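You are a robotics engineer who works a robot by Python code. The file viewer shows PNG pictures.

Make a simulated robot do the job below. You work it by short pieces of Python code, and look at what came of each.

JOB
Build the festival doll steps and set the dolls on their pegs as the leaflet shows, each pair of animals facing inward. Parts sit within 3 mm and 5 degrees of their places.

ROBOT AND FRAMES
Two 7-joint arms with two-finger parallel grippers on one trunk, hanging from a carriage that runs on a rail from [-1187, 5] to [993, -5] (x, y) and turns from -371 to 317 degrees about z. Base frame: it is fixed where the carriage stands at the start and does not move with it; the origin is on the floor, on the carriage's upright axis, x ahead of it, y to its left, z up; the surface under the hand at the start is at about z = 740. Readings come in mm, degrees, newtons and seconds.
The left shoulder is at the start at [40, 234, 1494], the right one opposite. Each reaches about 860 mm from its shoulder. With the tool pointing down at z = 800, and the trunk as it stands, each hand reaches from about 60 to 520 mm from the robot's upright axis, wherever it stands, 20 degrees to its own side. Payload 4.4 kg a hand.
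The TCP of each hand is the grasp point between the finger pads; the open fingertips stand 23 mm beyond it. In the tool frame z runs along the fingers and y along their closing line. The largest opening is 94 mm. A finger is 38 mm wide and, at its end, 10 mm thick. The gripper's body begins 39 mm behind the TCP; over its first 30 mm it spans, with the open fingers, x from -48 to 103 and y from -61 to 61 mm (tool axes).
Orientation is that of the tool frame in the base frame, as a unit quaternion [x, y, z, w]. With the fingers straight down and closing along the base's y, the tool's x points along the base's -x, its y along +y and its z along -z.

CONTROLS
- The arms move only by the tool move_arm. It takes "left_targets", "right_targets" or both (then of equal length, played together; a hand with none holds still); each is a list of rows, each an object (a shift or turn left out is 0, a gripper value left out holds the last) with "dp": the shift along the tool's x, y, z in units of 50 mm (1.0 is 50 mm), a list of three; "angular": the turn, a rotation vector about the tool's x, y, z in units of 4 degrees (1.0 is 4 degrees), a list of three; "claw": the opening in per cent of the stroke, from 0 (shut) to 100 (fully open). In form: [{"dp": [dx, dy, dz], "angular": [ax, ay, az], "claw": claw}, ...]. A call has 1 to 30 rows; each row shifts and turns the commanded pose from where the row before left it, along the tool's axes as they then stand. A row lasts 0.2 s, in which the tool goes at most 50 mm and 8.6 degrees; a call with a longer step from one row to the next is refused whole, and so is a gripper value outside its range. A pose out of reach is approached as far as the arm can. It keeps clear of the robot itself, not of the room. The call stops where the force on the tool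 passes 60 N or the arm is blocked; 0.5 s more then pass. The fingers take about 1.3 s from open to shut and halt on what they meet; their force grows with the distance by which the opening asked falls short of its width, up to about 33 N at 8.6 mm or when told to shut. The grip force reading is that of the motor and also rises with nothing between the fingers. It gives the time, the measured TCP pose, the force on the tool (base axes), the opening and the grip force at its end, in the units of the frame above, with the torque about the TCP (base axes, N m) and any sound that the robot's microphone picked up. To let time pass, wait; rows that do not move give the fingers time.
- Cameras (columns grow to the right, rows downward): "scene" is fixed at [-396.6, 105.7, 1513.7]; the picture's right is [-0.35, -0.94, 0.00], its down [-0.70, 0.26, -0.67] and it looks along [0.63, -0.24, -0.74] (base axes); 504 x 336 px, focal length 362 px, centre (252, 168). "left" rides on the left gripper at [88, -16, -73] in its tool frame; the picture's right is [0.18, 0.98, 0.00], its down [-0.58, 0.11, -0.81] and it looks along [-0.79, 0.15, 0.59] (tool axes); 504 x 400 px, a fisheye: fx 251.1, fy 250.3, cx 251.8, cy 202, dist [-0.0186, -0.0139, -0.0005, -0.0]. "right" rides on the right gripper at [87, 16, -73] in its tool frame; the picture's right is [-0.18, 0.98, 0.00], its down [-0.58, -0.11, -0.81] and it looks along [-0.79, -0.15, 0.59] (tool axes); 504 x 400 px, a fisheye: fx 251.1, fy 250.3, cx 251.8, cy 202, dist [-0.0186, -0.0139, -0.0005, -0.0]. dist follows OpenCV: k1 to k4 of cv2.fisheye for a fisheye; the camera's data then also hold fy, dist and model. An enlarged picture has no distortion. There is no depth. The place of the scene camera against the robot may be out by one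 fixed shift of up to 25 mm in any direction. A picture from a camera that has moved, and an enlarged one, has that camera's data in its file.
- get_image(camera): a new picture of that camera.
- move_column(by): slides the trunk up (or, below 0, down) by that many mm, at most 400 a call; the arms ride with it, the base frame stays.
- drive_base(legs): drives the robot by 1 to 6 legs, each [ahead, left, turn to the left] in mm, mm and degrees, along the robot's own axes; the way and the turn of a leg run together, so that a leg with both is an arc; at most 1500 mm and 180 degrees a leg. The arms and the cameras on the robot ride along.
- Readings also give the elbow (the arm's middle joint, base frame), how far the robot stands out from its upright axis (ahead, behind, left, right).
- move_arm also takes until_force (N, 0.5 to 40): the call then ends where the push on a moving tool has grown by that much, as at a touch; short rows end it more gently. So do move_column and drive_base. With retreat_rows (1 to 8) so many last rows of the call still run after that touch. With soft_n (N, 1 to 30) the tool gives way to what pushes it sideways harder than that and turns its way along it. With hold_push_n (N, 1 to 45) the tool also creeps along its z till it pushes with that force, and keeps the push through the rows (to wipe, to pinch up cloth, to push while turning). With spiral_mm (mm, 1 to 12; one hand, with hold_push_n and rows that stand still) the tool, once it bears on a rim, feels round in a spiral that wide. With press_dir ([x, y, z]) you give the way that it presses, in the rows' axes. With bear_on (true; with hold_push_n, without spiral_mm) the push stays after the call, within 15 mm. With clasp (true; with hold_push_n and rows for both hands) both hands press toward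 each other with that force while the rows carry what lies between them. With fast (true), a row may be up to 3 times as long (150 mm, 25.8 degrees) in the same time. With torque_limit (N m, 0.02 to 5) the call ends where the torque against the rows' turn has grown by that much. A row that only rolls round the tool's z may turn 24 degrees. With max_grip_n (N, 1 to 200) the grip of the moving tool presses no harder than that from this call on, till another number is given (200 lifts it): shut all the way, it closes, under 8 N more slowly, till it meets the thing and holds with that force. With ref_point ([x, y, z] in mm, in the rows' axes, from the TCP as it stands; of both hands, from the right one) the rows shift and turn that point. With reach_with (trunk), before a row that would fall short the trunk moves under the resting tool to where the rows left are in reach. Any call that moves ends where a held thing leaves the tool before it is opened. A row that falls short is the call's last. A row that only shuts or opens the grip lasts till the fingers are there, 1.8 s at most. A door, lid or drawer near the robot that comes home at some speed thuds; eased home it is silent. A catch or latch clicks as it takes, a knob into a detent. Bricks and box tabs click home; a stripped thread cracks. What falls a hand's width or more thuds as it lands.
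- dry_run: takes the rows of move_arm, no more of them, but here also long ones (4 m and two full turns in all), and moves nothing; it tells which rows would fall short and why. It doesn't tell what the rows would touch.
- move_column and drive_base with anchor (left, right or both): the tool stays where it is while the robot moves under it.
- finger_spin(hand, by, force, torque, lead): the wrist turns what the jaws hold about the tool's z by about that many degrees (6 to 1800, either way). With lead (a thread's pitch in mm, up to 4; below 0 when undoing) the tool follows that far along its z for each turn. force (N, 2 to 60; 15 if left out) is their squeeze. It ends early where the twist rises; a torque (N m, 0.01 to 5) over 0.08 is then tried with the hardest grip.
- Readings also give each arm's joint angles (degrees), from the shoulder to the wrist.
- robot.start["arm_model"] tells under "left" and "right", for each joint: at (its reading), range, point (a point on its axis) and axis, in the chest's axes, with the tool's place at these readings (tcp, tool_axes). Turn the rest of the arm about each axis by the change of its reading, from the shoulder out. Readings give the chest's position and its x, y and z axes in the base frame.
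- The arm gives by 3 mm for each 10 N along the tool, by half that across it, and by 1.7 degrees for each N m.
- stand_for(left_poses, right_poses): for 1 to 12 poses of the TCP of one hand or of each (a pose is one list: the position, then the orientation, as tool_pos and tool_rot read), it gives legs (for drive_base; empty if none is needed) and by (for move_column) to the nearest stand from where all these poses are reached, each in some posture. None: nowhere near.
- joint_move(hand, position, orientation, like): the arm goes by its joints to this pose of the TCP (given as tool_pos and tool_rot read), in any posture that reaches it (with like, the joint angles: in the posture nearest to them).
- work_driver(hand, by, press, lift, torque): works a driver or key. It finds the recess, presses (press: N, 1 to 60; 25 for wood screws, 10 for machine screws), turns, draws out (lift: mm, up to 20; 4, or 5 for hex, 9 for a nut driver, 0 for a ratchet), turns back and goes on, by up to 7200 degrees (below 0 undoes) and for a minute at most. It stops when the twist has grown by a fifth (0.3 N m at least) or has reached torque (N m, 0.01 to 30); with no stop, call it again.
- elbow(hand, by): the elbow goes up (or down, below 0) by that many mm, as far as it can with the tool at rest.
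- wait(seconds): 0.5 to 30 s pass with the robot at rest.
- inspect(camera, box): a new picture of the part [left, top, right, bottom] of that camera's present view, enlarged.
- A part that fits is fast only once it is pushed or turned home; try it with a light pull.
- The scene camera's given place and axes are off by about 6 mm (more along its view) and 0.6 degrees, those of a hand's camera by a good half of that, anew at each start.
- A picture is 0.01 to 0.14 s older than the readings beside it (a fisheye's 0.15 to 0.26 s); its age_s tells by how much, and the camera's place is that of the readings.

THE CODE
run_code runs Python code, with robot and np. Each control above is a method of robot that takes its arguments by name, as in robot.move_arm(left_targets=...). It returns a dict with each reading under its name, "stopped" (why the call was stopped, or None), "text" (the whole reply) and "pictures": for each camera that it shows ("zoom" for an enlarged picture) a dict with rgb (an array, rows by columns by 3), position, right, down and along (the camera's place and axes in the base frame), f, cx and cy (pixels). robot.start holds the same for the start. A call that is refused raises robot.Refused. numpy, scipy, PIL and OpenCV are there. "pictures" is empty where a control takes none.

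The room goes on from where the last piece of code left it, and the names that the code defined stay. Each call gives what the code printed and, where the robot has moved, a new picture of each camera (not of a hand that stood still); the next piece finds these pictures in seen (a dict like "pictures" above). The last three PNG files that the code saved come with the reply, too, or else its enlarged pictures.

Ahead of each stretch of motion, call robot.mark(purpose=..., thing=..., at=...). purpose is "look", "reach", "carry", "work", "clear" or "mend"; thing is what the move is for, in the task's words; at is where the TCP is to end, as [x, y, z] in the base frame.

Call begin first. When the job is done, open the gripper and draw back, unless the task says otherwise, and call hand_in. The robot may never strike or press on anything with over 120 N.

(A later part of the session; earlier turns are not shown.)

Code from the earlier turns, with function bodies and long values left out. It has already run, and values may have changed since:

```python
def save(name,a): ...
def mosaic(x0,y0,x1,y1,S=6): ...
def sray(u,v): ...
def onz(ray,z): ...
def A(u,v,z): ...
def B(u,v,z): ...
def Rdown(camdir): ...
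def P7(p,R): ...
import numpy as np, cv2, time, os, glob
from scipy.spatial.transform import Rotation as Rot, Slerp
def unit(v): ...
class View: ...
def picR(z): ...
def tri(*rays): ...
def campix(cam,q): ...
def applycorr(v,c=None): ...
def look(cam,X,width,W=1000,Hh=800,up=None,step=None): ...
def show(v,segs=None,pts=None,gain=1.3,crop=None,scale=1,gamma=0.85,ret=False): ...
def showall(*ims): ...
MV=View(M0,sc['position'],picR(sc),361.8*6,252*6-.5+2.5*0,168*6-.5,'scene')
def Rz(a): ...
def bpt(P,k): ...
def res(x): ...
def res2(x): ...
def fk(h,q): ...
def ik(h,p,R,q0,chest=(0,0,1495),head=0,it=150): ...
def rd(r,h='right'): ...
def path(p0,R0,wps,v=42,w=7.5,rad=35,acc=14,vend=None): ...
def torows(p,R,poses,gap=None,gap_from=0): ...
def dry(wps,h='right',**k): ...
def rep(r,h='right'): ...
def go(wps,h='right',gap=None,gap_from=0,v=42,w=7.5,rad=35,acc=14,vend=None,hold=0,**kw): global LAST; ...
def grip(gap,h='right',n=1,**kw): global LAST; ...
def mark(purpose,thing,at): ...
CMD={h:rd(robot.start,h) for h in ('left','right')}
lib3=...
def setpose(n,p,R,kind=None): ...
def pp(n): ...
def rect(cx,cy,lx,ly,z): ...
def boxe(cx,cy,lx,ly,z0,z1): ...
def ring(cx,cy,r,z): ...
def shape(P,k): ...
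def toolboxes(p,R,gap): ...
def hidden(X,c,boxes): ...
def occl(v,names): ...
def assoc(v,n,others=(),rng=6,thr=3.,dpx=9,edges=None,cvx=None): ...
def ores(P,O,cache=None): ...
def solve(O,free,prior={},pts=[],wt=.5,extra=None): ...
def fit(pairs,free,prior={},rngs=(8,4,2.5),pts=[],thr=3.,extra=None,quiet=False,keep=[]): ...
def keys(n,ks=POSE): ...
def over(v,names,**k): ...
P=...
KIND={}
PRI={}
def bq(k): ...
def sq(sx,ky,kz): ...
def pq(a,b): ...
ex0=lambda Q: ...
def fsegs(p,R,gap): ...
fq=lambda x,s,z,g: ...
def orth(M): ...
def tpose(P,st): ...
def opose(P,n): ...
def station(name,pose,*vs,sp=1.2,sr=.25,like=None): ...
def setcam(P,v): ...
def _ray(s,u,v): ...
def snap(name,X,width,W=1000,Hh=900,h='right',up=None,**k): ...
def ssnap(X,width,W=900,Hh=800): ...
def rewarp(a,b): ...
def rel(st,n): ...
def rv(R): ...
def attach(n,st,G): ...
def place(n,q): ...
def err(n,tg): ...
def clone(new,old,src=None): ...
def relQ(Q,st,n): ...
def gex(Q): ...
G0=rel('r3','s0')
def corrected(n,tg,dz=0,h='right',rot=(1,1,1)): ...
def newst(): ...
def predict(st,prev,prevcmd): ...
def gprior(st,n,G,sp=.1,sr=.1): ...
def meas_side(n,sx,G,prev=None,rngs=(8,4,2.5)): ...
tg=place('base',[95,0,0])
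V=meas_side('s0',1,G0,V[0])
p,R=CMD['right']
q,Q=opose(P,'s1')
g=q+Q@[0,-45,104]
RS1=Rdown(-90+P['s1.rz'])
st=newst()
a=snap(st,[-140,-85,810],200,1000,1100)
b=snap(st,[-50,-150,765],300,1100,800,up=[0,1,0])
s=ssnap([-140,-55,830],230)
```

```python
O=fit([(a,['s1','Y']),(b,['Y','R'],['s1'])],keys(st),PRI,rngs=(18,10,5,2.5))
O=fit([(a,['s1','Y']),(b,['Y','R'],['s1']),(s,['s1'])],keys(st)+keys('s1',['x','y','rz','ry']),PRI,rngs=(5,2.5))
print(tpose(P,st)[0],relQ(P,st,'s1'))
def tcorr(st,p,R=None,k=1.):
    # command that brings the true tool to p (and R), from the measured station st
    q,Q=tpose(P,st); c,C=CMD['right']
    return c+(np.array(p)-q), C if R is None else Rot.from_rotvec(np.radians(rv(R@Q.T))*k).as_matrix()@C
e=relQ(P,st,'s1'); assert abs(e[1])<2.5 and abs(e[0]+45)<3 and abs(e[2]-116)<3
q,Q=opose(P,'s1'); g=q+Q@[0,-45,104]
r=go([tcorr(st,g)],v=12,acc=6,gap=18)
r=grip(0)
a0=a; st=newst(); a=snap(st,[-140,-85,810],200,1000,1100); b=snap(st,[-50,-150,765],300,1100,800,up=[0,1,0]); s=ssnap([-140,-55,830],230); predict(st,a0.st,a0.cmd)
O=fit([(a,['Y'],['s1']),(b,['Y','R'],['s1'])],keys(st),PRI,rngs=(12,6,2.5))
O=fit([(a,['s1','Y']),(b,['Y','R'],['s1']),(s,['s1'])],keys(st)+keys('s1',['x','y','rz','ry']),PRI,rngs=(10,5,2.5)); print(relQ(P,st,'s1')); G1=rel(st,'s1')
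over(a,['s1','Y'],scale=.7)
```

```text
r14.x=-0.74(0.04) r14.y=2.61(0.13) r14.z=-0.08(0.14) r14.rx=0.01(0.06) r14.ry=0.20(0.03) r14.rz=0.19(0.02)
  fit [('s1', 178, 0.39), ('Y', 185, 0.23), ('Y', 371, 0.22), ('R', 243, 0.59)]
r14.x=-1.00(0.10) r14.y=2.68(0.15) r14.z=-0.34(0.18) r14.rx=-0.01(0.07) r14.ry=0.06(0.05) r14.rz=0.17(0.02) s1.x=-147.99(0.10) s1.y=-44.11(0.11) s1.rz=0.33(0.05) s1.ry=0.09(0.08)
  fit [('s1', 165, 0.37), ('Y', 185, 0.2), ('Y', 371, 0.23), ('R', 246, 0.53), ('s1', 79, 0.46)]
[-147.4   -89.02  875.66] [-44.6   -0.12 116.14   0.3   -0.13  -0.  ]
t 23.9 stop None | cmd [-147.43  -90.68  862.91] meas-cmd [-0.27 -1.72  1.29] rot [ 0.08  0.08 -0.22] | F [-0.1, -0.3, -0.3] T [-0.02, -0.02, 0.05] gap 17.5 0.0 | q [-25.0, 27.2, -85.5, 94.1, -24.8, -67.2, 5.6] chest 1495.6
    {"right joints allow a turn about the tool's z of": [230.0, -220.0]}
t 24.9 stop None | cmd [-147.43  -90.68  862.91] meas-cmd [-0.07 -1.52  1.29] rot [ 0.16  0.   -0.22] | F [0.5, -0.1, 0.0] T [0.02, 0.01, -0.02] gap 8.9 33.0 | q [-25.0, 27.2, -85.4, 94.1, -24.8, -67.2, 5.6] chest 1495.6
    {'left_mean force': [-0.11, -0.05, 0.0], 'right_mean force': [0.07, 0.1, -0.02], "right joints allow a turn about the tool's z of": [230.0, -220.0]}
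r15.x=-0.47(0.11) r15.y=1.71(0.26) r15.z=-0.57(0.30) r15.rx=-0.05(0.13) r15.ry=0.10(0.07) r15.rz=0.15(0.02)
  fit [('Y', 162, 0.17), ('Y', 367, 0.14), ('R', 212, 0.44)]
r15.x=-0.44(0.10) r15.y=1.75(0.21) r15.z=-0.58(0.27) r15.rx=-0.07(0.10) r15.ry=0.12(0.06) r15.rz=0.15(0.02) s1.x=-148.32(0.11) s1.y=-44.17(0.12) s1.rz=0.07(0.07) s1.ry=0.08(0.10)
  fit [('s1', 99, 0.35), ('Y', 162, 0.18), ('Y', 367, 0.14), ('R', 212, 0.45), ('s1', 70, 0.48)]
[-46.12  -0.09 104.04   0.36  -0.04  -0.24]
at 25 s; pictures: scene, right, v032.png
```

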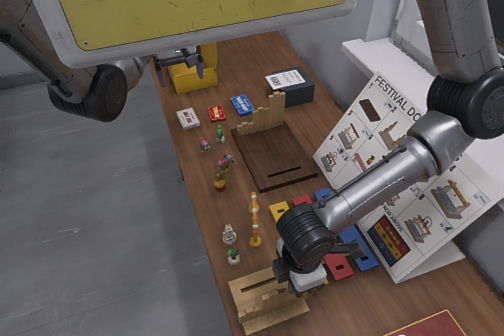

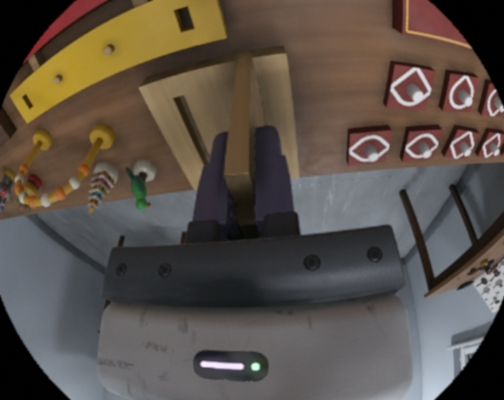

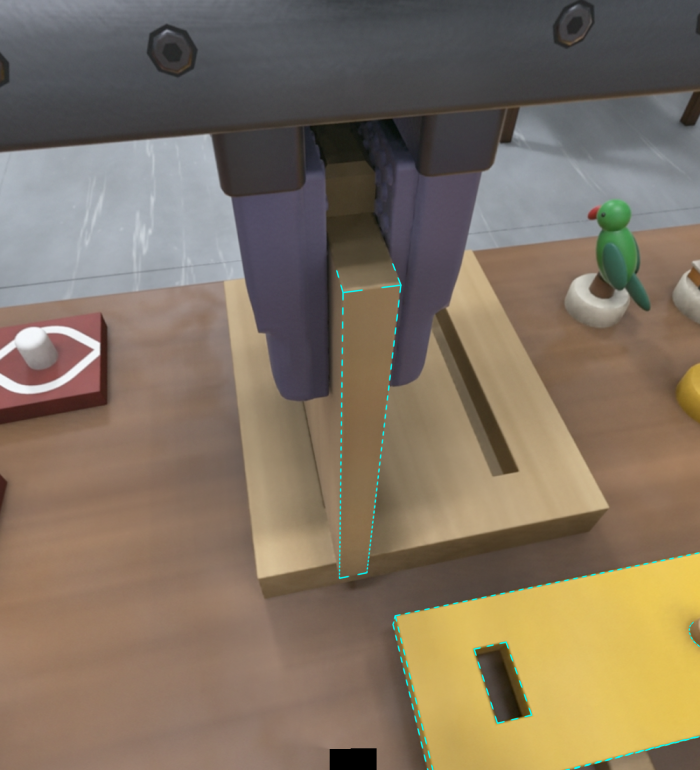

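```python
def tool_for(tg,G,dz=0):
    R=tg[1]@G[1].T; return tg[0]+[0,0,dz]-R@G[0],R
tg=place('base',[-95,0,0]); p1,R1=tool_for(tg,G1); p,R=CMD['right']; KIND['s1']='sidet'; KIND['s0']='side'
setpose('s0',*place('base',[95,0,0]))
mark('carry','second stepped side',p1)
r=go([(p+[0,0,70],R,40),([-20,-262,955],None,70),(p1+[0,0,85],R1,40),(p1+[0,0,21],R1)],acc=9,vend=7)
def meas_side(n,sx,G,prev=None,rngs=(20,12,6,3)):
    st=newst(); tg=place('base',[sx*95,0,0])
    a=snap(st,tg[0]+[0,-30,10],220,1100,1100); b=snap(st,[290,-225,780],300,1200,900,up=[0,1,0]); s=ssnap(tg[0]+[0,0,50],230)
    if prev: predict(st,prev.st,prev.cmd)
    oth=[m for m in('s0','s1') if m!=n]
    fit([(a,['base'],[n]+oth),(b,['base'],[n]+oth)],keys(st),PRI,rngs=rngs,thr=2,quiet=True); attach(n,st,G)
    fit([(a,[n,'base'],oth),(b,['base'],[n]+oth),(s,[n,'base'],oth)],keys(st)+keys(n)+keys('base',['x','y','rz']),PRI,rngs=(10,6,2.5),thr=2,extra=gprior(st,n,G,.2,.15)); print('ERR',err(n,place('base',[sx*95,0,0]))); return a,b,s
setpose('s1',tg[0]+[0,0,21],tg[1])
V=meas_side('s1',-1,G1); showall(over(V[2],['s1','base'],ret=True),over(V[0],['s1','base'],scale=.73,ret=True)); over(V[1],['s0','s1','base'],scale=.7)
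```

```text
t 28.8 stop None | cmd [ 196.55 -266.38  885.16] meas-cmd [ 1.25  1.48 -0.86] rot [ 0.2  -0.2   0.21] | F [-0.9, -0.1, -0.7] T [-0.05, 0.01, 0.02] gap 8.9 32.8 | q [6.3, 50.6, -72.3, 105.9, 22.6, -60.1, -23.8] chest 1493.2
    {"right joints allow a turn about the tool's z of": [270.0, -200.0]}
r16.x=-1.82(0.15) r16.y=0.41(0.13) r16.z=3.10(0.17) r16.rx=0.46(0.06) r16.ry=-0.16(0.05) r16.rz=-0.04(0.05) s1.x=196.36(0.12) s1.y=-217.91(0.12) s1.z=783.37(0.16) s1.rx=0.51(0.09) s1.ry=-0.37(0.07) s1.rz=0.16(0.10) base.x=291.48(0.05) base.y=-221.28(0.09) base.rz=-0.22(0.05)
  fit [('s1', 163, 0.28), ('base', 277, 0.25), ('base', 356, 0.22), ('s1', 134, 1.58), ('base', 321, 0.17)]
ERR [-0.13  3.01 23.54  0.51 -0.37  0.38]
at 29 s; pictures: scene, right, v033.png, v034.png
```

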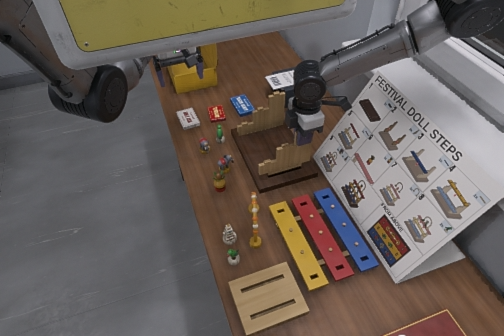

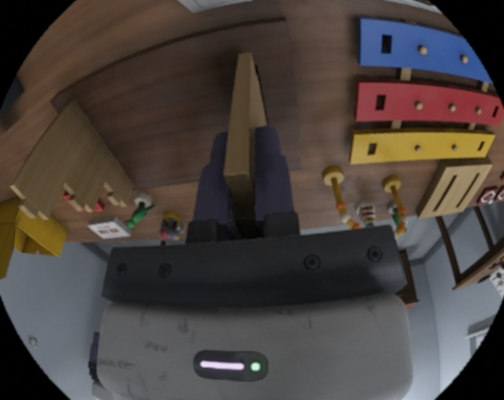

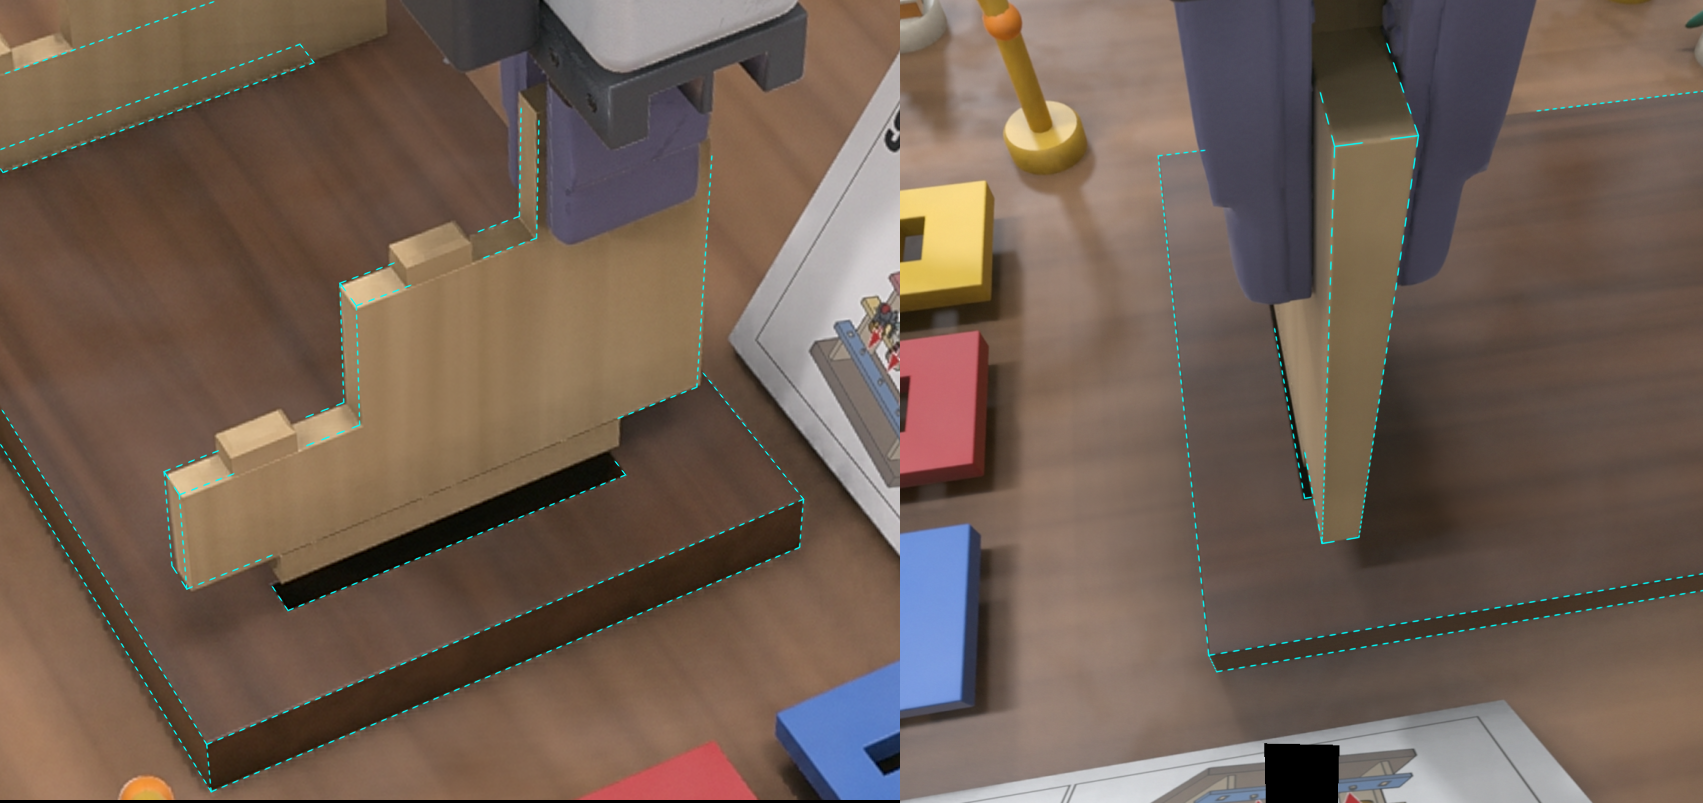

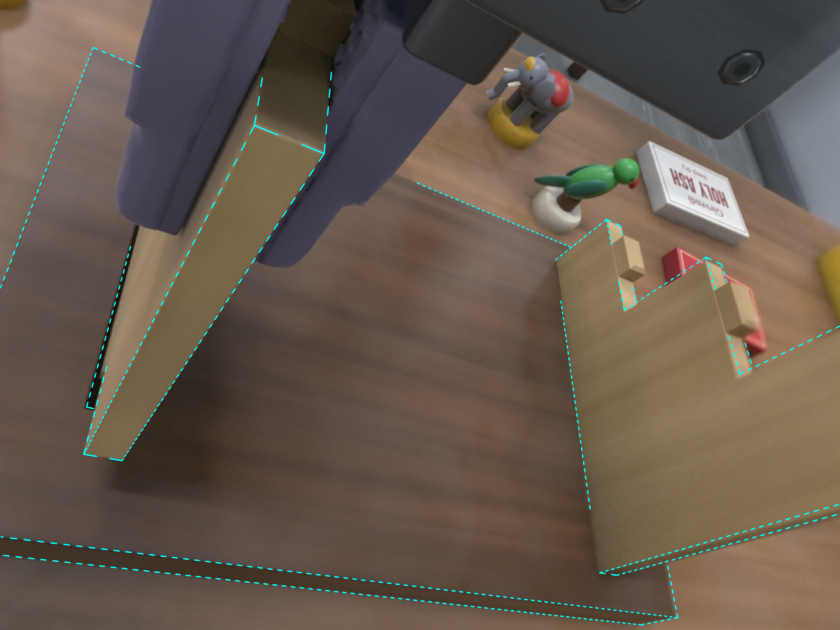

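```python
tg=place('base',[-95,0,0])
r=go([corrected('s1',tg,16,rot=(.7,.7,.7))],v=10,acc=5)
V=meas_side('s1',-1,G1,V[0],rngs=(10,6,3)); a,b,s=V
O=fit([(a,['s1','base'],['s0']),(b,['base','s1'],['s0']),(s,['s1'])],keys(a.st)+keys('s1'),PRI,rngs=(5,3,2.5),thr=2); print(err('s1',tg),relQ(P,a.st,'s1'))
showall(over(V[2],['s1','base'],crop=(130,230,780,680),scale=1.5,ret=True),over(V[0],['s1','base'],crop=(400,350,750,850),ret=True))
```

```text
t 29.9 stop None | cmd [ 196.91 -268.75  877.92] meas-cmd [ 1.39 -0.05  0.18] rot [ 0.15  0.11 -0.18] | F [0.3, 0.4, -0.5] T [-0.02, 0.03, 0.01] gap 8.9 32.5 | q [6.3, 50.2, -72.3, 104.3, 23.3, -59.6, -24.1] chest 1493.2
    {"right joints allow a turn about the tool's z of": [270.0, -200.0]}
r17.x=-1.13(0.17) r17.y=5.09(0.20) r17.z=0.33(0.21) r17.rx=0.18(0.11) r17.ry=0.22(0.07) r17.rz=0.21(0.06) s1.x=196.13(0.11) s1.y=-218.43(0.16) s1.z=774.05(0.18) s1.rx=-0.05(0.12) s1.ry=0.58(0.08) s1.rz=-0.26(0.10) base.x=291.48(0.05) base.y=-221.31(0.09) base.rz=-0.21(0.05)
  fit [('s1', 162, 0.37), ('base', 146, 0.15), ('base', 193, 0.17), ('s1', 91, 0.79), ('base', 316, 0.18)]
ERR [-0.36  2.52 14.22 -0.05  0.58 -0.05]
r17.x=-0.83(0.17) r17.y=5.02(0.20) r17.z=0.88(0.19) r17.rx=0.16(0.10) r17.ry=0.32(0.06) r17.rz=0.22(0.03) s1.x=195.90(0.13) s1.y=-218.41(0.13) s1.z=774.44(0.20) s1.rx=-0.09(0.10) s1.ry=0.70(0.08) s1.rz=0.03(0.11)
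  fit [('s1', 165, 0.4), ('base', 146, 0.14), ('base', 191, 0.14), ('s1', 162, 0.51), ('s1', 92, 0.46)]
[-0.58  2.51 14.61 -0.09  0.7   0.25] [-46.11   0.38 104.23   0.32  -0.03   0.21]
at 30 s; pictures: scene, right, v035.png
```

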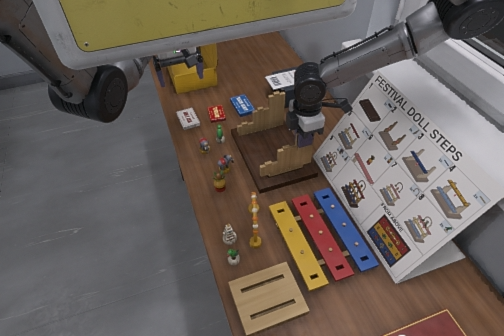

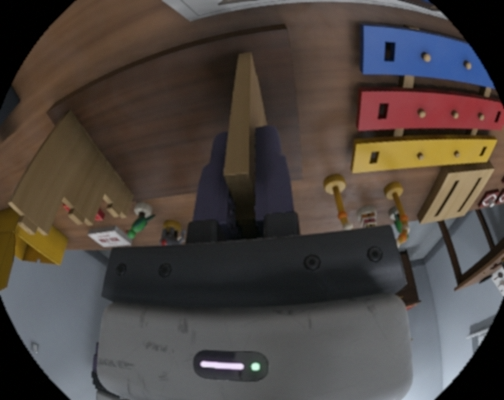

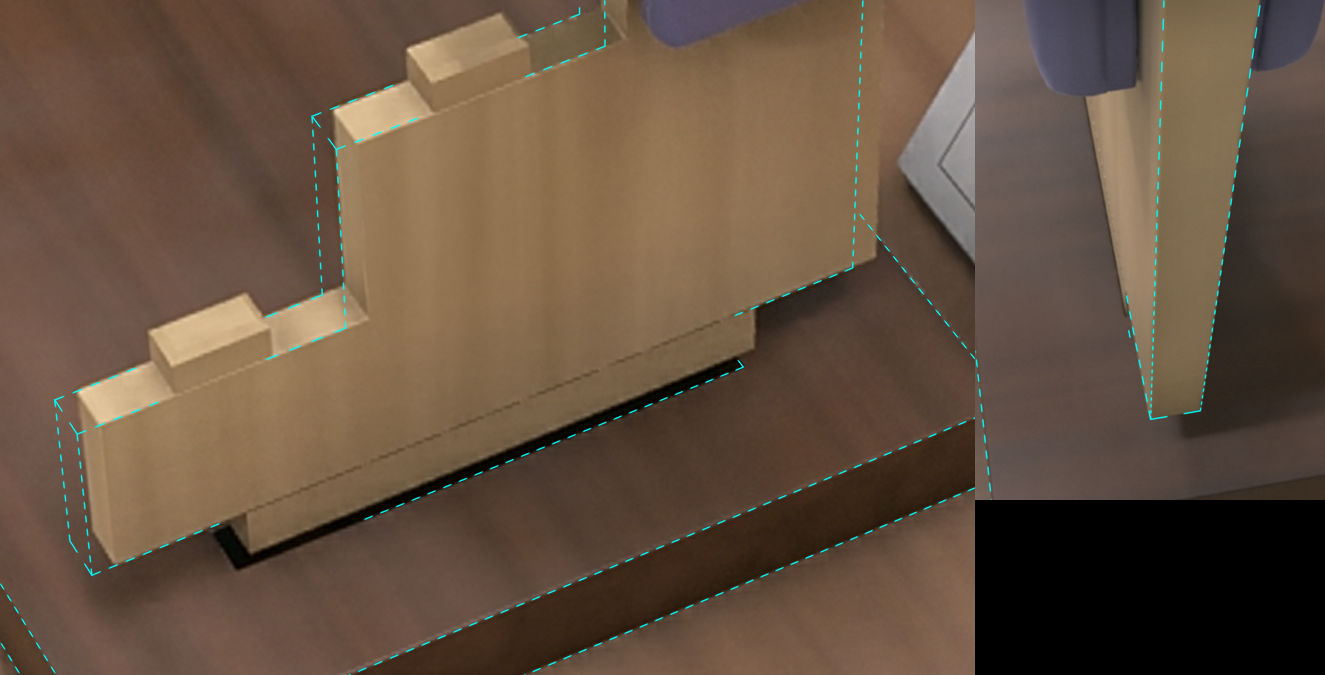

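```python
src=lib3[lib3.index('def assoc'):lib3.index('def ores')]
src=src.replace("    k=np.argmax(pk*g*np.exp(-.5*(s/(rng*.8))**2),1);","""    c0=np.zeros(len(g)); sg=rng*.8
    if rng>=9:
        gs=gaussian_filter(pk*np.minimum(g,14),(0,3)); dd=np.array([(a,b) for a in np.arange(-rng,rng+1) for b in np.arange(-rng,rng+1) if a*a+b*b<rng*rng])
        ix=np.clip(np.round((dd@N.T-s[0])*2).astype(int),0,len(s)-1); sco=gs[np.arange(len(g))[None],ix].sum(1); c0=N@dd[np.argmax(sco)]; sg=3.5
    pk=pk*(np.abs(s[None]-c0[:,None])<2.2*sg)
    k=np.argmax(pk*g*np.exp(-.5*((s[None]-c0[:,None])/sg)**2),1);""")
exec(src)
for k in keys(a.st): P[k]=0.
fit([(a,['base'],['s0','s1']),(b,['base'],['s0','s1'])],keys(a.st),PRI,rngs=(30,12,5,3),thr=2); attach('s1',a.st,G1)
O=fit([(a,['s1','base'],['s0']),(b,['base'],['s0','s1']),(s,['s1'])],keys(a.st)+keys('s1'),PRI,rngs=(15,5,2.5),thr=2,extra=gprior(a.st,'s1',G1,.3,.2)); print(err('s1',tg),relQ(P,a.st,'s1'))
showall(over(V[2],['s1','base'],crop=(130,230,780,680),scale=1.2,ret=True),over(V[0],['s1','base'],crop=(400,350,750,950),ret=True))
```

```text
r17.x=-1.78(0.22) r17.y=0.42(0.12) r17.z=-0.84(0.30) r17.rx=0.32(0.08) r17.ry=-0.00(0.08) r17.rz=0.14(0.03)
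  fit [('base', 253, 0.19), ('base', 353, 0.23)]
r17.x=-0.96(0.15) r17.y=0.56(0.12) r17.z=0.48(0.18) r17.rx=0.10(0.07) r17.ry=0.29(0.06) r17.rz=0.22(0.02) s1.x=196.29(0.11) s1.y=-222.95(0.12) s1.z=773.71(0.18) s1.rx=-0.22(0.08) s1.ry=0.71(0.08) s1.rz=-0.33(0.10)
  fit [('s1', 169, 0.44), ('base', 253, 0.35), ('base', 352, 0.4), ('s1', 167, 0.64)]
[-0.19 -2.03 13.88 -0.22  0.71 -0.11] [-46.16  -0.08 104.5    0.25   0.01  -0.15]
at 30 s; pictures: v036.png
```

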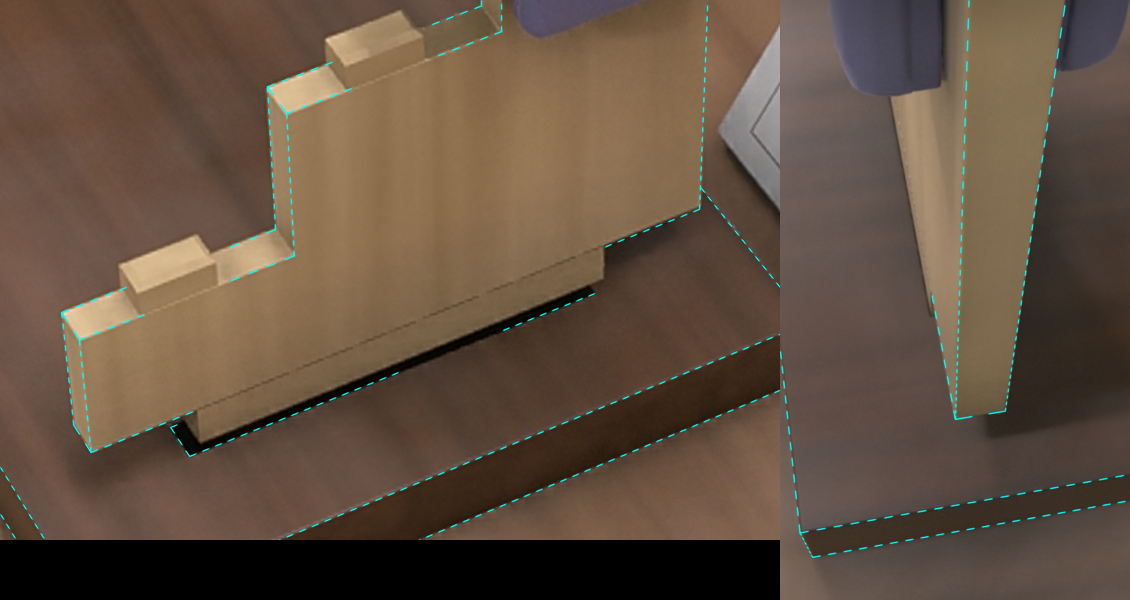

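```python
p,R=CMD['right']
r=go([(p+[0,1.5,-.3],R),(p+[0,1.3,-16],R)],v=4,acc=4,rad=1,until_force=7)
V=meas_side('s1',-1,G1,None,rngs=(30,12,5,3)); showall(over(V[2],['s1','base'],crop=(130,230,780,680),scale=1.2,ret=True),over(V[0],['s1','base'],crop=(400,350,750,950),ret=True))
```

```text
t 31.4 stop None | cmd [ 196.91 -267.45  861.92] meas-cmd [0.39 0.35 2.98] rot [0.72 0.03 0.06] | F [-0.3, 1.3, 2.9] T [0.2, -0.03, -0.04] gap 8.9 33.0 | q [6.2, 48.7, -72.5, 101.2, 23.3, -57.4, -24.8] chest 1493.2
    {"right joints allow a turn about the tool's z of": [270.0, -200.0]}
r18.x=-0.06(0.13) r18.y=0.78(0.11) r18.z=-0.84(0.17) r18.rx=-0.08(0.06) r18.ry=0.26(0.06) r18.rz=-0.06(0.05) s1.x=196.41(0.11) s1.y=-220.47(0.12) s1.z=759.78(0.16) s1.rx=0.21(0.08) s1.ry=0.55(0.07) s1.rz=-0.37(0.09) base.x=291.48(0.05) base.y=-221.29(0.09) base.rz=-0.22(0.05)
  fit [('s1', 137, 0.38), ('base', 269, 0.29), ('base', 345, 0.35), ('s1', 160, 0.54), ('base', 314, 0.23)]
ERR [-0.07  0.46 -0.05  0.21  0.55 -0.14]
at 31 s; pictures: scene, right, v037.png
```

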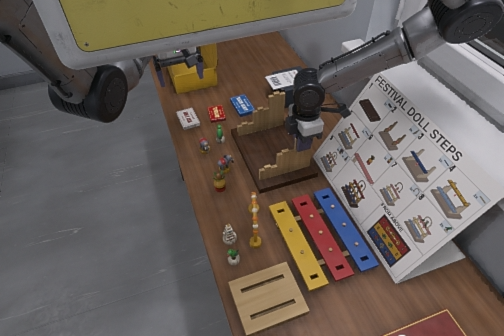

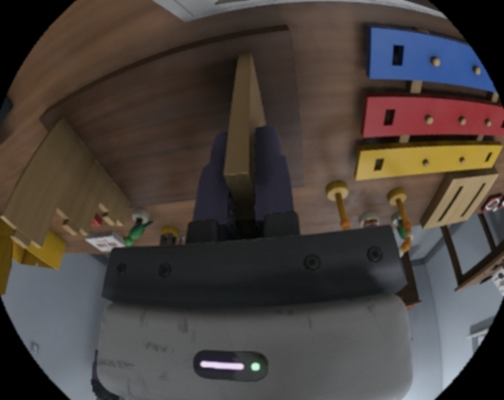

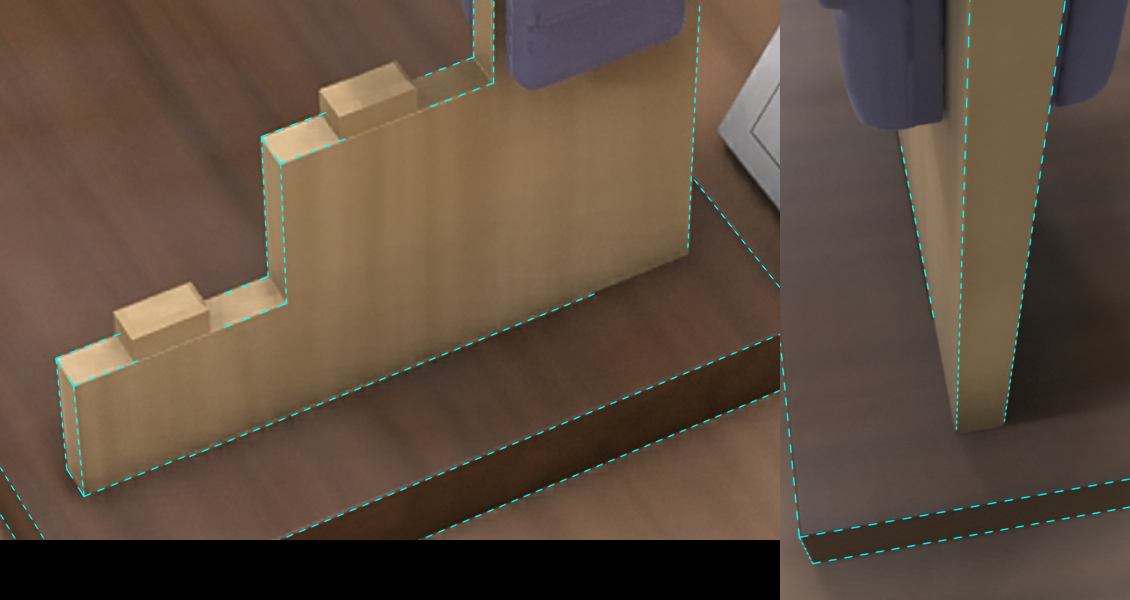

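```python
setcam(P,MV); TZ=740.
print('leaf',[MV.onz(u+305*6,v+56*6,TZ) for u,v in [(48,608),(546,1366)]])
print('rails',MV.onz(1200+590,1080+225,752),MV.onz(1200+727,1080+490,752))
p,R=CMD['right']; KIND['s1']='side'
mark('clear','second stepped side',p+[0,0,70])
r=grip(24)
q,Q=opose(P,'B'); RP=Rdown(180+P['B.rz']); g=q+[0,0,10.5]
mark('reach','blue plank',g)
r=go([(p+[0,0,85],R,30),(g+[25,10,160],None,70),(g+[0,0,70],RP,30),(g+[0,0,30],RP)],gap=54,acc=12,vend=6)
def meas_pick(n,others):
    st=newst(); q,Q=opose(P,n); a=snap(st,q+[15,15,0],230,1100,1100,up=[1,0,0])
    fit([(a,[n]+others,['s0','s1'])],keys(st),PRI,rngs=(30,12,5,2.5)); print('tool-plank',tpose(P,st)[0]-q,rv(tpose(P,st)[1]@(Q@Rdown(180)).T)); return a
a=meas_pick('B',['R','Y']); over(a,['B','R','Y','base','s1'],gain=1.1,scale=.8)
```

```text
leaf [array([ 235.14, -331.76,  740.  ]), array([-185.64, -329.36,  740.  ])]
rails [  47.27 -194.78  752.  ] [ -83.31 -192.26  752.  ]
t 32.6 stop None | cmd [ 196.91 -267.45  861.92] meas-cmd [-1.01  0.45  0.38] rot [-0.09  0.03 -0.1 ] | F [0.4, 0.4, -0.7] T [0.01, 0.02, -0.02] gap 23.7 0.1 | q [6.1, 48.5, -72.6, 101.0, 22.5, -58.1, -24.4] chest 1493.2
    {'left_mean force': [0.05, 0.03, 0.26], 'right_mean force': [-0.21, 0.13, 0.94], "right joints allow a turn about the tool's z of": [270.0, -200.0]}
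t 37.0 stop None | cmd [ -19.16 -286.63  801.56] meas-cmd [0.36 1.03 1.64] rot [-0.11 -0.11  0.08] | F [-0.5, -0.1, 0.3] T [0.02, 0.0, 0.02] gap 53.8 0.0 | q [-30.4, 41.3, -52.5, 91.3, -5.0, -41.8, 66.6] chest 1494.5
    {"right joints allow a turn about the tool's z of": [190.0, -310.0]}
r19.x=0.63(0.08) r19.y=-1.10(0.06) r19.z=-0.44(0.08) r19.rx=0.10(0.06) r19.ry=0.05(0.05) r19.rz=0.20(0.02)
  fit [('B', 322, 0.27), ('R', 260, 0.44), ('Y', 238, 0.44)]
tool-plank [ 0.98 -0.06 41.71] [-0.02 -0.06  0.27]
at 37 s; pictures: scene, right, v038.png
```

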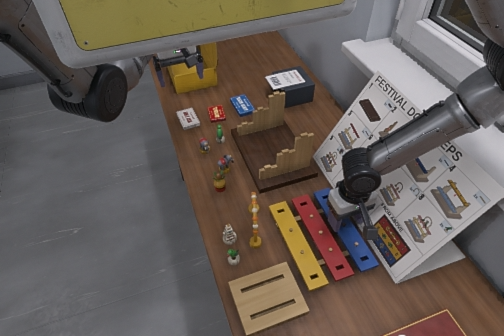

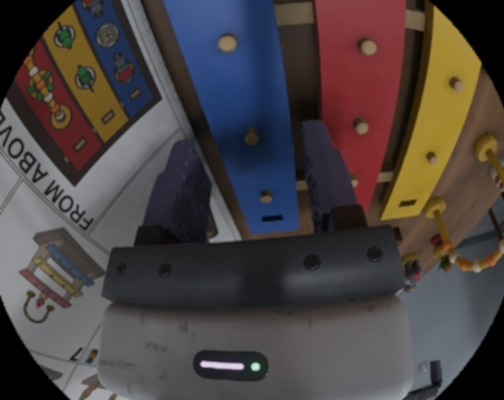

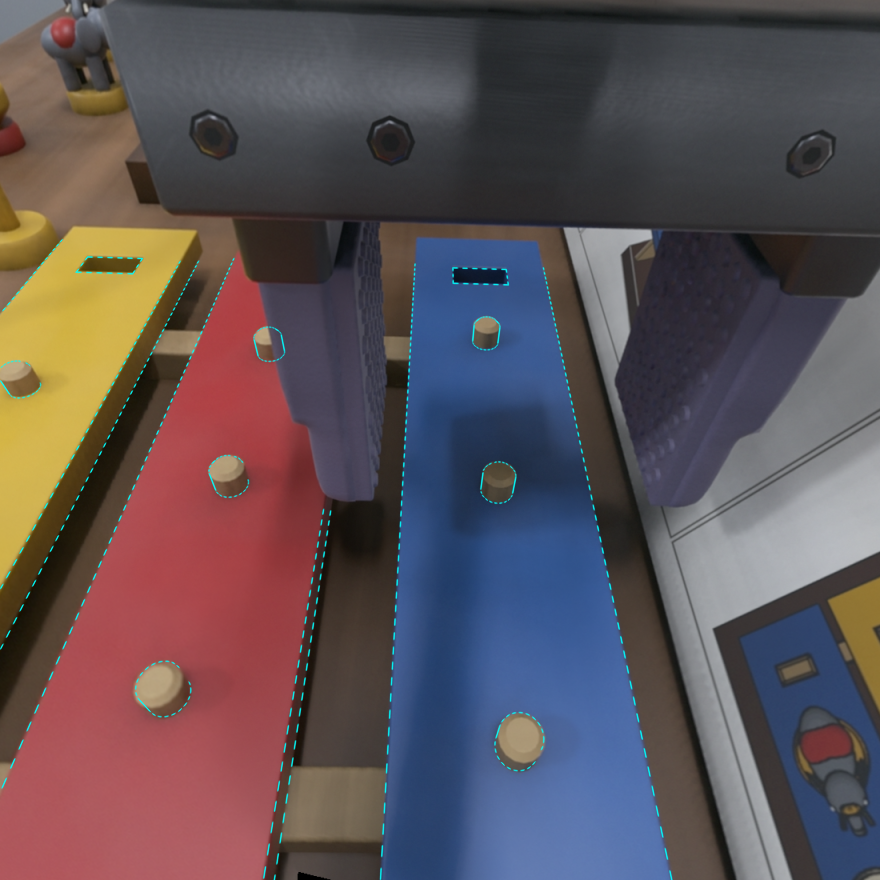

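```python
p,R=CMD['right']
r=go([(p-[0,0,31.5],R)],v=16,acc=8)
r=grip(0)
def lsnap(X=(385,-200,800),width=230,W=1000,Hh=900,up=(1,0,0),ref='l0'):
    l=look('left',X,width,W,Hh,up=up); st='l'+newst(); station(st,tpose(P,ref),l,sp=1,sr=.2); l.tool=(*rd(LAST),LAST['right_finger_gap']); return l
def meas_grip(n,others):
    st=newst(); q,Q=opose(P,n); a=snap(st,q+[0,15,0],230,1100,1100,up=[1,0,0]); s=ssnap(q,300,1000,1000)
    fit([(a,[n]+others,['s0','s1'])],keys(st),PRI,rngs=(30,12,5),quiet=True); s.tool=a.tool=(*tpose(P,st),LAST['right_finger_gap'])
    fit([(a,[n]+others,['s0','s1']),(s,[n])],keys(st)+keys(n,['x','y','rz','rx']),PRI,rngs=(10,5,2.5)); G=rel(st,n); print(G[0],rv(Rdown(180)@G[1])); return a,s,G
a,s,GB=meas_grip('B',['R','Y'])
sS=ssnap([290,-221,810],330,1100,1000); l=lsnap()
fit([(l,['base'],['s0'])],keys(l.st),PRI,rngs=(12,5,2.5),thr=2)
SP={}
for n,sx in(('s0',1),('s1',-1)):
    q,Q=place('base',[95*sx,0,0]); setpose(n,q,Q); PRI.update({n+'.x':(q[0],.3),n+'.y':(q[1],.3),n+'.rz':(P['base.rz'],.3),n+'.ry':(0,1)})
O=fit([(sS,['s0','s1','base']),(l,['s0','base'])],keys(l.st)+keys('s0',['x','y','rz','ry'])+keys('s1',['x','y','rz','ry']),PRI,rngs=(10,5,2.5),thr=2)
showall(over(sS,['s0','s1','base'],scale=.8,ret=True),over(a,['B','R'],scale=.72,ret=True))
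```

```text
t 38.1 stop None | cmd [ -19.16 -286.63  770.06] meas-cmd [-1.24  1.33 -0.26] rot [-0.11 -0.11  0.08] | F [0.0, -0.3, 1.0] T [0.04, -0.02, 0.0] gap 53.8 0.0 | q [-28.1, 37.6, -52.9, 82.7, -5.1, -37.2, 65.5] chest 1494.6
    {"right joints allow a turn about the tool's z of": [190.0, -310.0]}
t 39.3 stop None | cmd [ -19.16 -286.63  770.06] meas-cmd [-1.04  0.93 -0.16] rot [-0.11 -0.11  0.08] | F [-0.1, 0.0, 0.2] T [-0.01, -0.02, -0.02] gap 45.0 33.4 | q [-28.1, 37.6, -52.8, 82.7, -5.0, -37.3, 65.5] chest 1494.5
    {'left_mean force': [0.22, 0.0, -0.19], 'right_mean force': [-0.26, 0.01, 0.17], "right joints allow a turn about the tool's z of": [190.0, -310.0]}
r20.x=0.49(0.10) r20.y=-1.16(0.05) r20.z=-0.27(0.13) r20.rx=0.08(0.07) r20.ry=0.02(0.07) r20.rz=0.24(0.04) B.x=-19.21(0.08) B.y=-286.66(0.06) B.rz=-0.05(0.04) B.rx=0.02(0.34)
  fit [('B', 153, 0.21), ('R', 221, 0.29), ('Y', 184, 0.5), ('B', 181, 0.13)]
[-0.48  0.2   8.57] [ 0.05  0.09 -0.18]
lr21.x=0.12(0.62) lr21.y=-0.27(0.33) lr21.z=0.01(0.70) lr21.rx=0.02(0.11) lr21.ry=0.05(0.14) lr21.rz=-0.07(0.07)
  fit [('base', 212, 0.3)]
lr21.x=0.15(0.45) lr21.y=-0.30(0.30) lr21.z=0.23(0.59) lr21.rx=0.05(0.09) lr21.ry=0.05(0.10) lr21.rz=-0.07(0.06) s0.x=386.53(0.14) s0.y=-221.77(0.08) s0.rz=-0.34(0.09) s0.ry=0.07(0.12) s1.x=196.52(0.21) s1.y=-220.67(0.09) s1.rz=-0.35(0.12) s1.ry=-0.06(0.15)
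  fit [('s0', 157, 0.38), ('s1', 153, 0.37), ('base', 346, 0.19), ('s0', 117, 0.31), ('base', 211, 0.3)]
at 39 s; pictures: scene, right, v039.png
```

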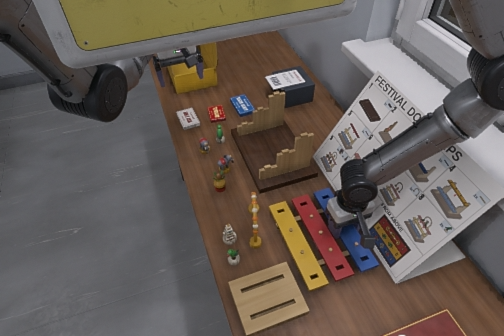

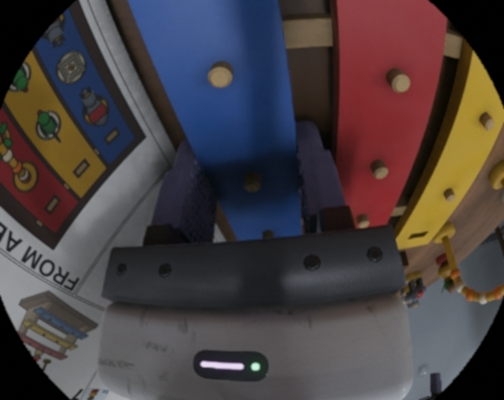

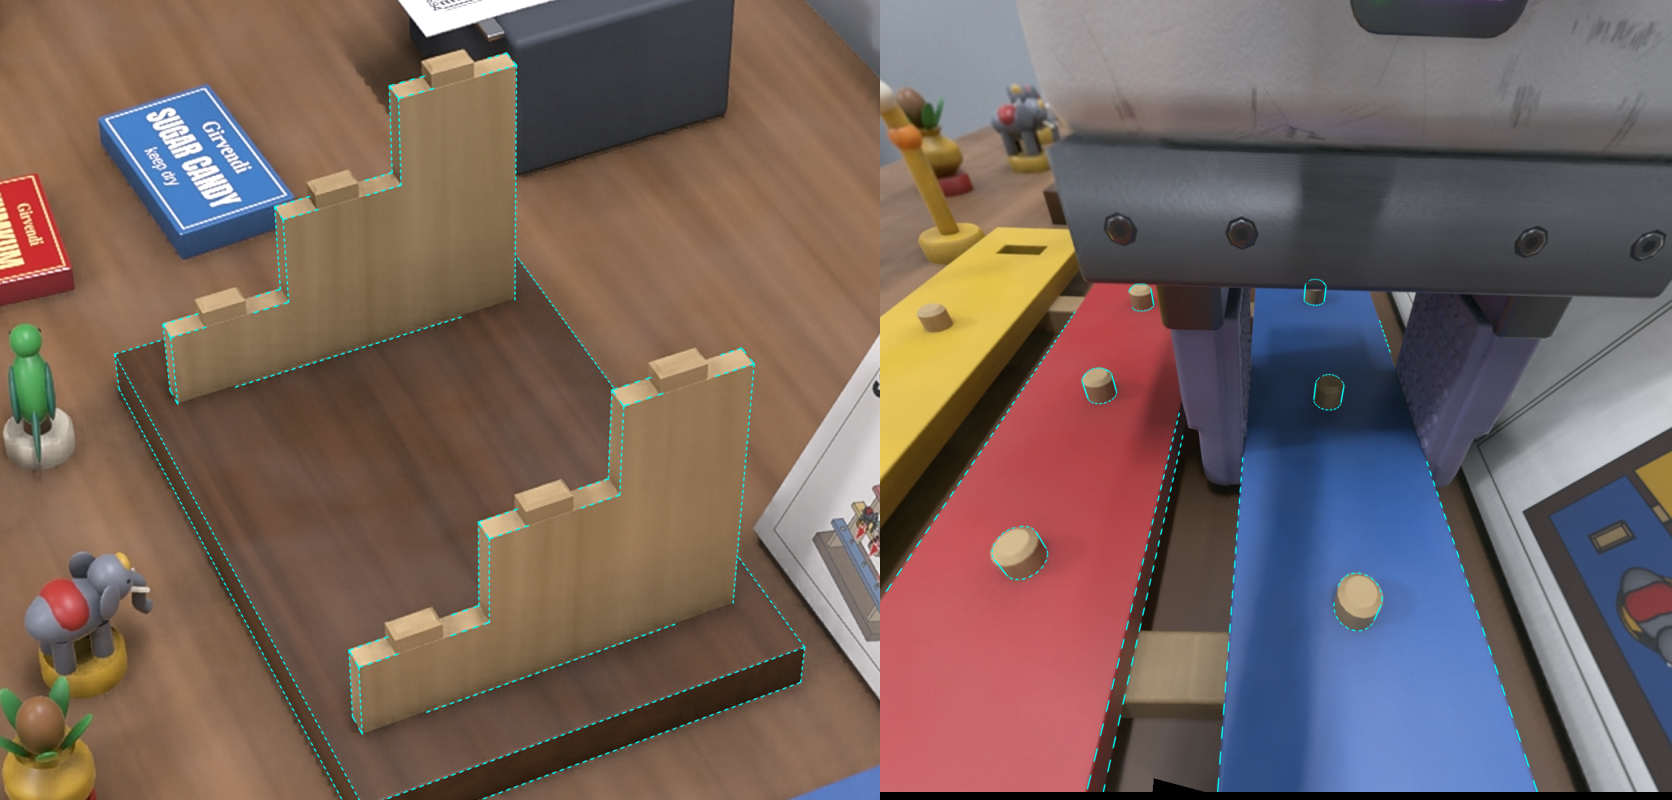

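```python
def plank_tg(i):
    a=place('s0',[0,(1-i)*P['run'],P['h1']+i*P['rise']+P['pt']])[0]; b=place('s1',[0,(1-i)*P['run'],P['h1']+i*P['rise']+P['pt']])[0]
    return (a+b)/2,Rz(np.degrees(np.arctan2(a[1]-b[1],a[0]-b[0])))
tg=plank_tg(0); p1,R1=tool_for(tg,GB); print(tg[0],p1); p,R=CMD['right']
mark('carry','blue plank',p1)
r=go([(p+[0,0,45],R,25),([45,-190,885],None,50),([p1[0],p1[1]+7,885],R1,40),(p1+[0,4.5,24],R1)],acc=11,vend=5)
BUILT=['base','s0','s1']
def meas_plank(n,i,G,tg):
    st=newst(); c=CMD['right'][0]; a=snap(st,c+[-10,0,-30],260,1200,1200,up=[1,0,0]); s=ssnap(tg[0]+[-10,0,0],290,1100,1000); l=lsnap([385,tg[0][1]-10,tg[0][2]])
    attach(n,st,G); fit([(a,['base'],[n]+BUILT)],keys(st),PRI,rngs=(30,12),thr=2,quiet=True); attach(n,st,G)
    fit([(a,BUILT,[n])],keys(st),PRI,rngs=(12,5),thr=2,quiet=True); attach(n,st,G)
    fit([(l,['base'],[n]+BUILT)],keys(l.st),PRI,rngs=(12,5),thr=2,quiet=True)
    s.tool=a.tool=l.tool=(*tpose(P,st),LAST['right_finger_gap'])
    fit([(a,[n]+BUILT),(s,[n],BUILT),(l,[n]+BUILT)],keys(st)+keys(n)+keys(l.st),PRI,rngs=(14,9,5,2.5),thr=2,extra=gprior(st,n,G,.5,.7))
    print('ERR',err(n,tg),'G',rel(st,n)[0],rv(Rdown(180)@rel(st,n)[1]))
    showall(over(s,[n]+BUILT,scale=.7,ret=True),over(a,[n]+BUILT,scale=.58,ret=True),over(l,[n]+BUILT,crop=(150,150,750,750),scale=.7,ret=True)); return a,s,l
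V=meas_plank('B',0,GB,tg)
```

```text
[ 291.84 -171.07  804.55] [ 291.34 -171.26  813.12]
t 43.1 stop None | cmd [ 291.34 -166.76  837.12] meas-cmd [-0.14  1.66  1.18] rot [-0.06 -0.02  0.04] | F [0.2, -0.1, -0.5] T [0.04, -0.01, 0.0] gap 45.0 32.0 | q [2.2, 24.1, -49.2, 85.4, 18.2, -69.2, 44.8] chest 1494.1
    {"right joints allow a turn about the tool's z of": [160.0, -280.0]}
r22.x=0.56(0.08) r22.y=3.35(0.13) r22.z=3.87(0.21) r22.rx=0.18(0.06) r22.ry=0.16(0.12) r22.rz=-0.21(0.09) B.x=291.95(0.11) B.y=-161.60(0.13) B.z=833.75(0.24) B.rx=1.45(0.21) B.ry=0.54(0.17) B.rz=-0.59(0.10) lr23.x=0.44(0.28) lr23.y=0.23(0.29) lr23.z=-1.11(0.53) lr23.rx=-0.14(0.09) lr23.ry=0.10(0.07) lr23.rz=-0.08(0.05)
  fit [('B', 187, 0.31), ('base', 101, 0.37), ('s0', 2, 1.02), ('s1', 26, 0.5), ('B', 38, 0.9), ('B', 160, 0.57), ('base', 158, 0.26), ('s0', 80, 0.34)]
ERR [ 0.11  9.47 29.2   1.45  0.54 -0.25] G [-0.19  0.15  8.42] [ 1.38  0.51 -0.26]
at 43 s; pictures: scene, right, v040.png
```

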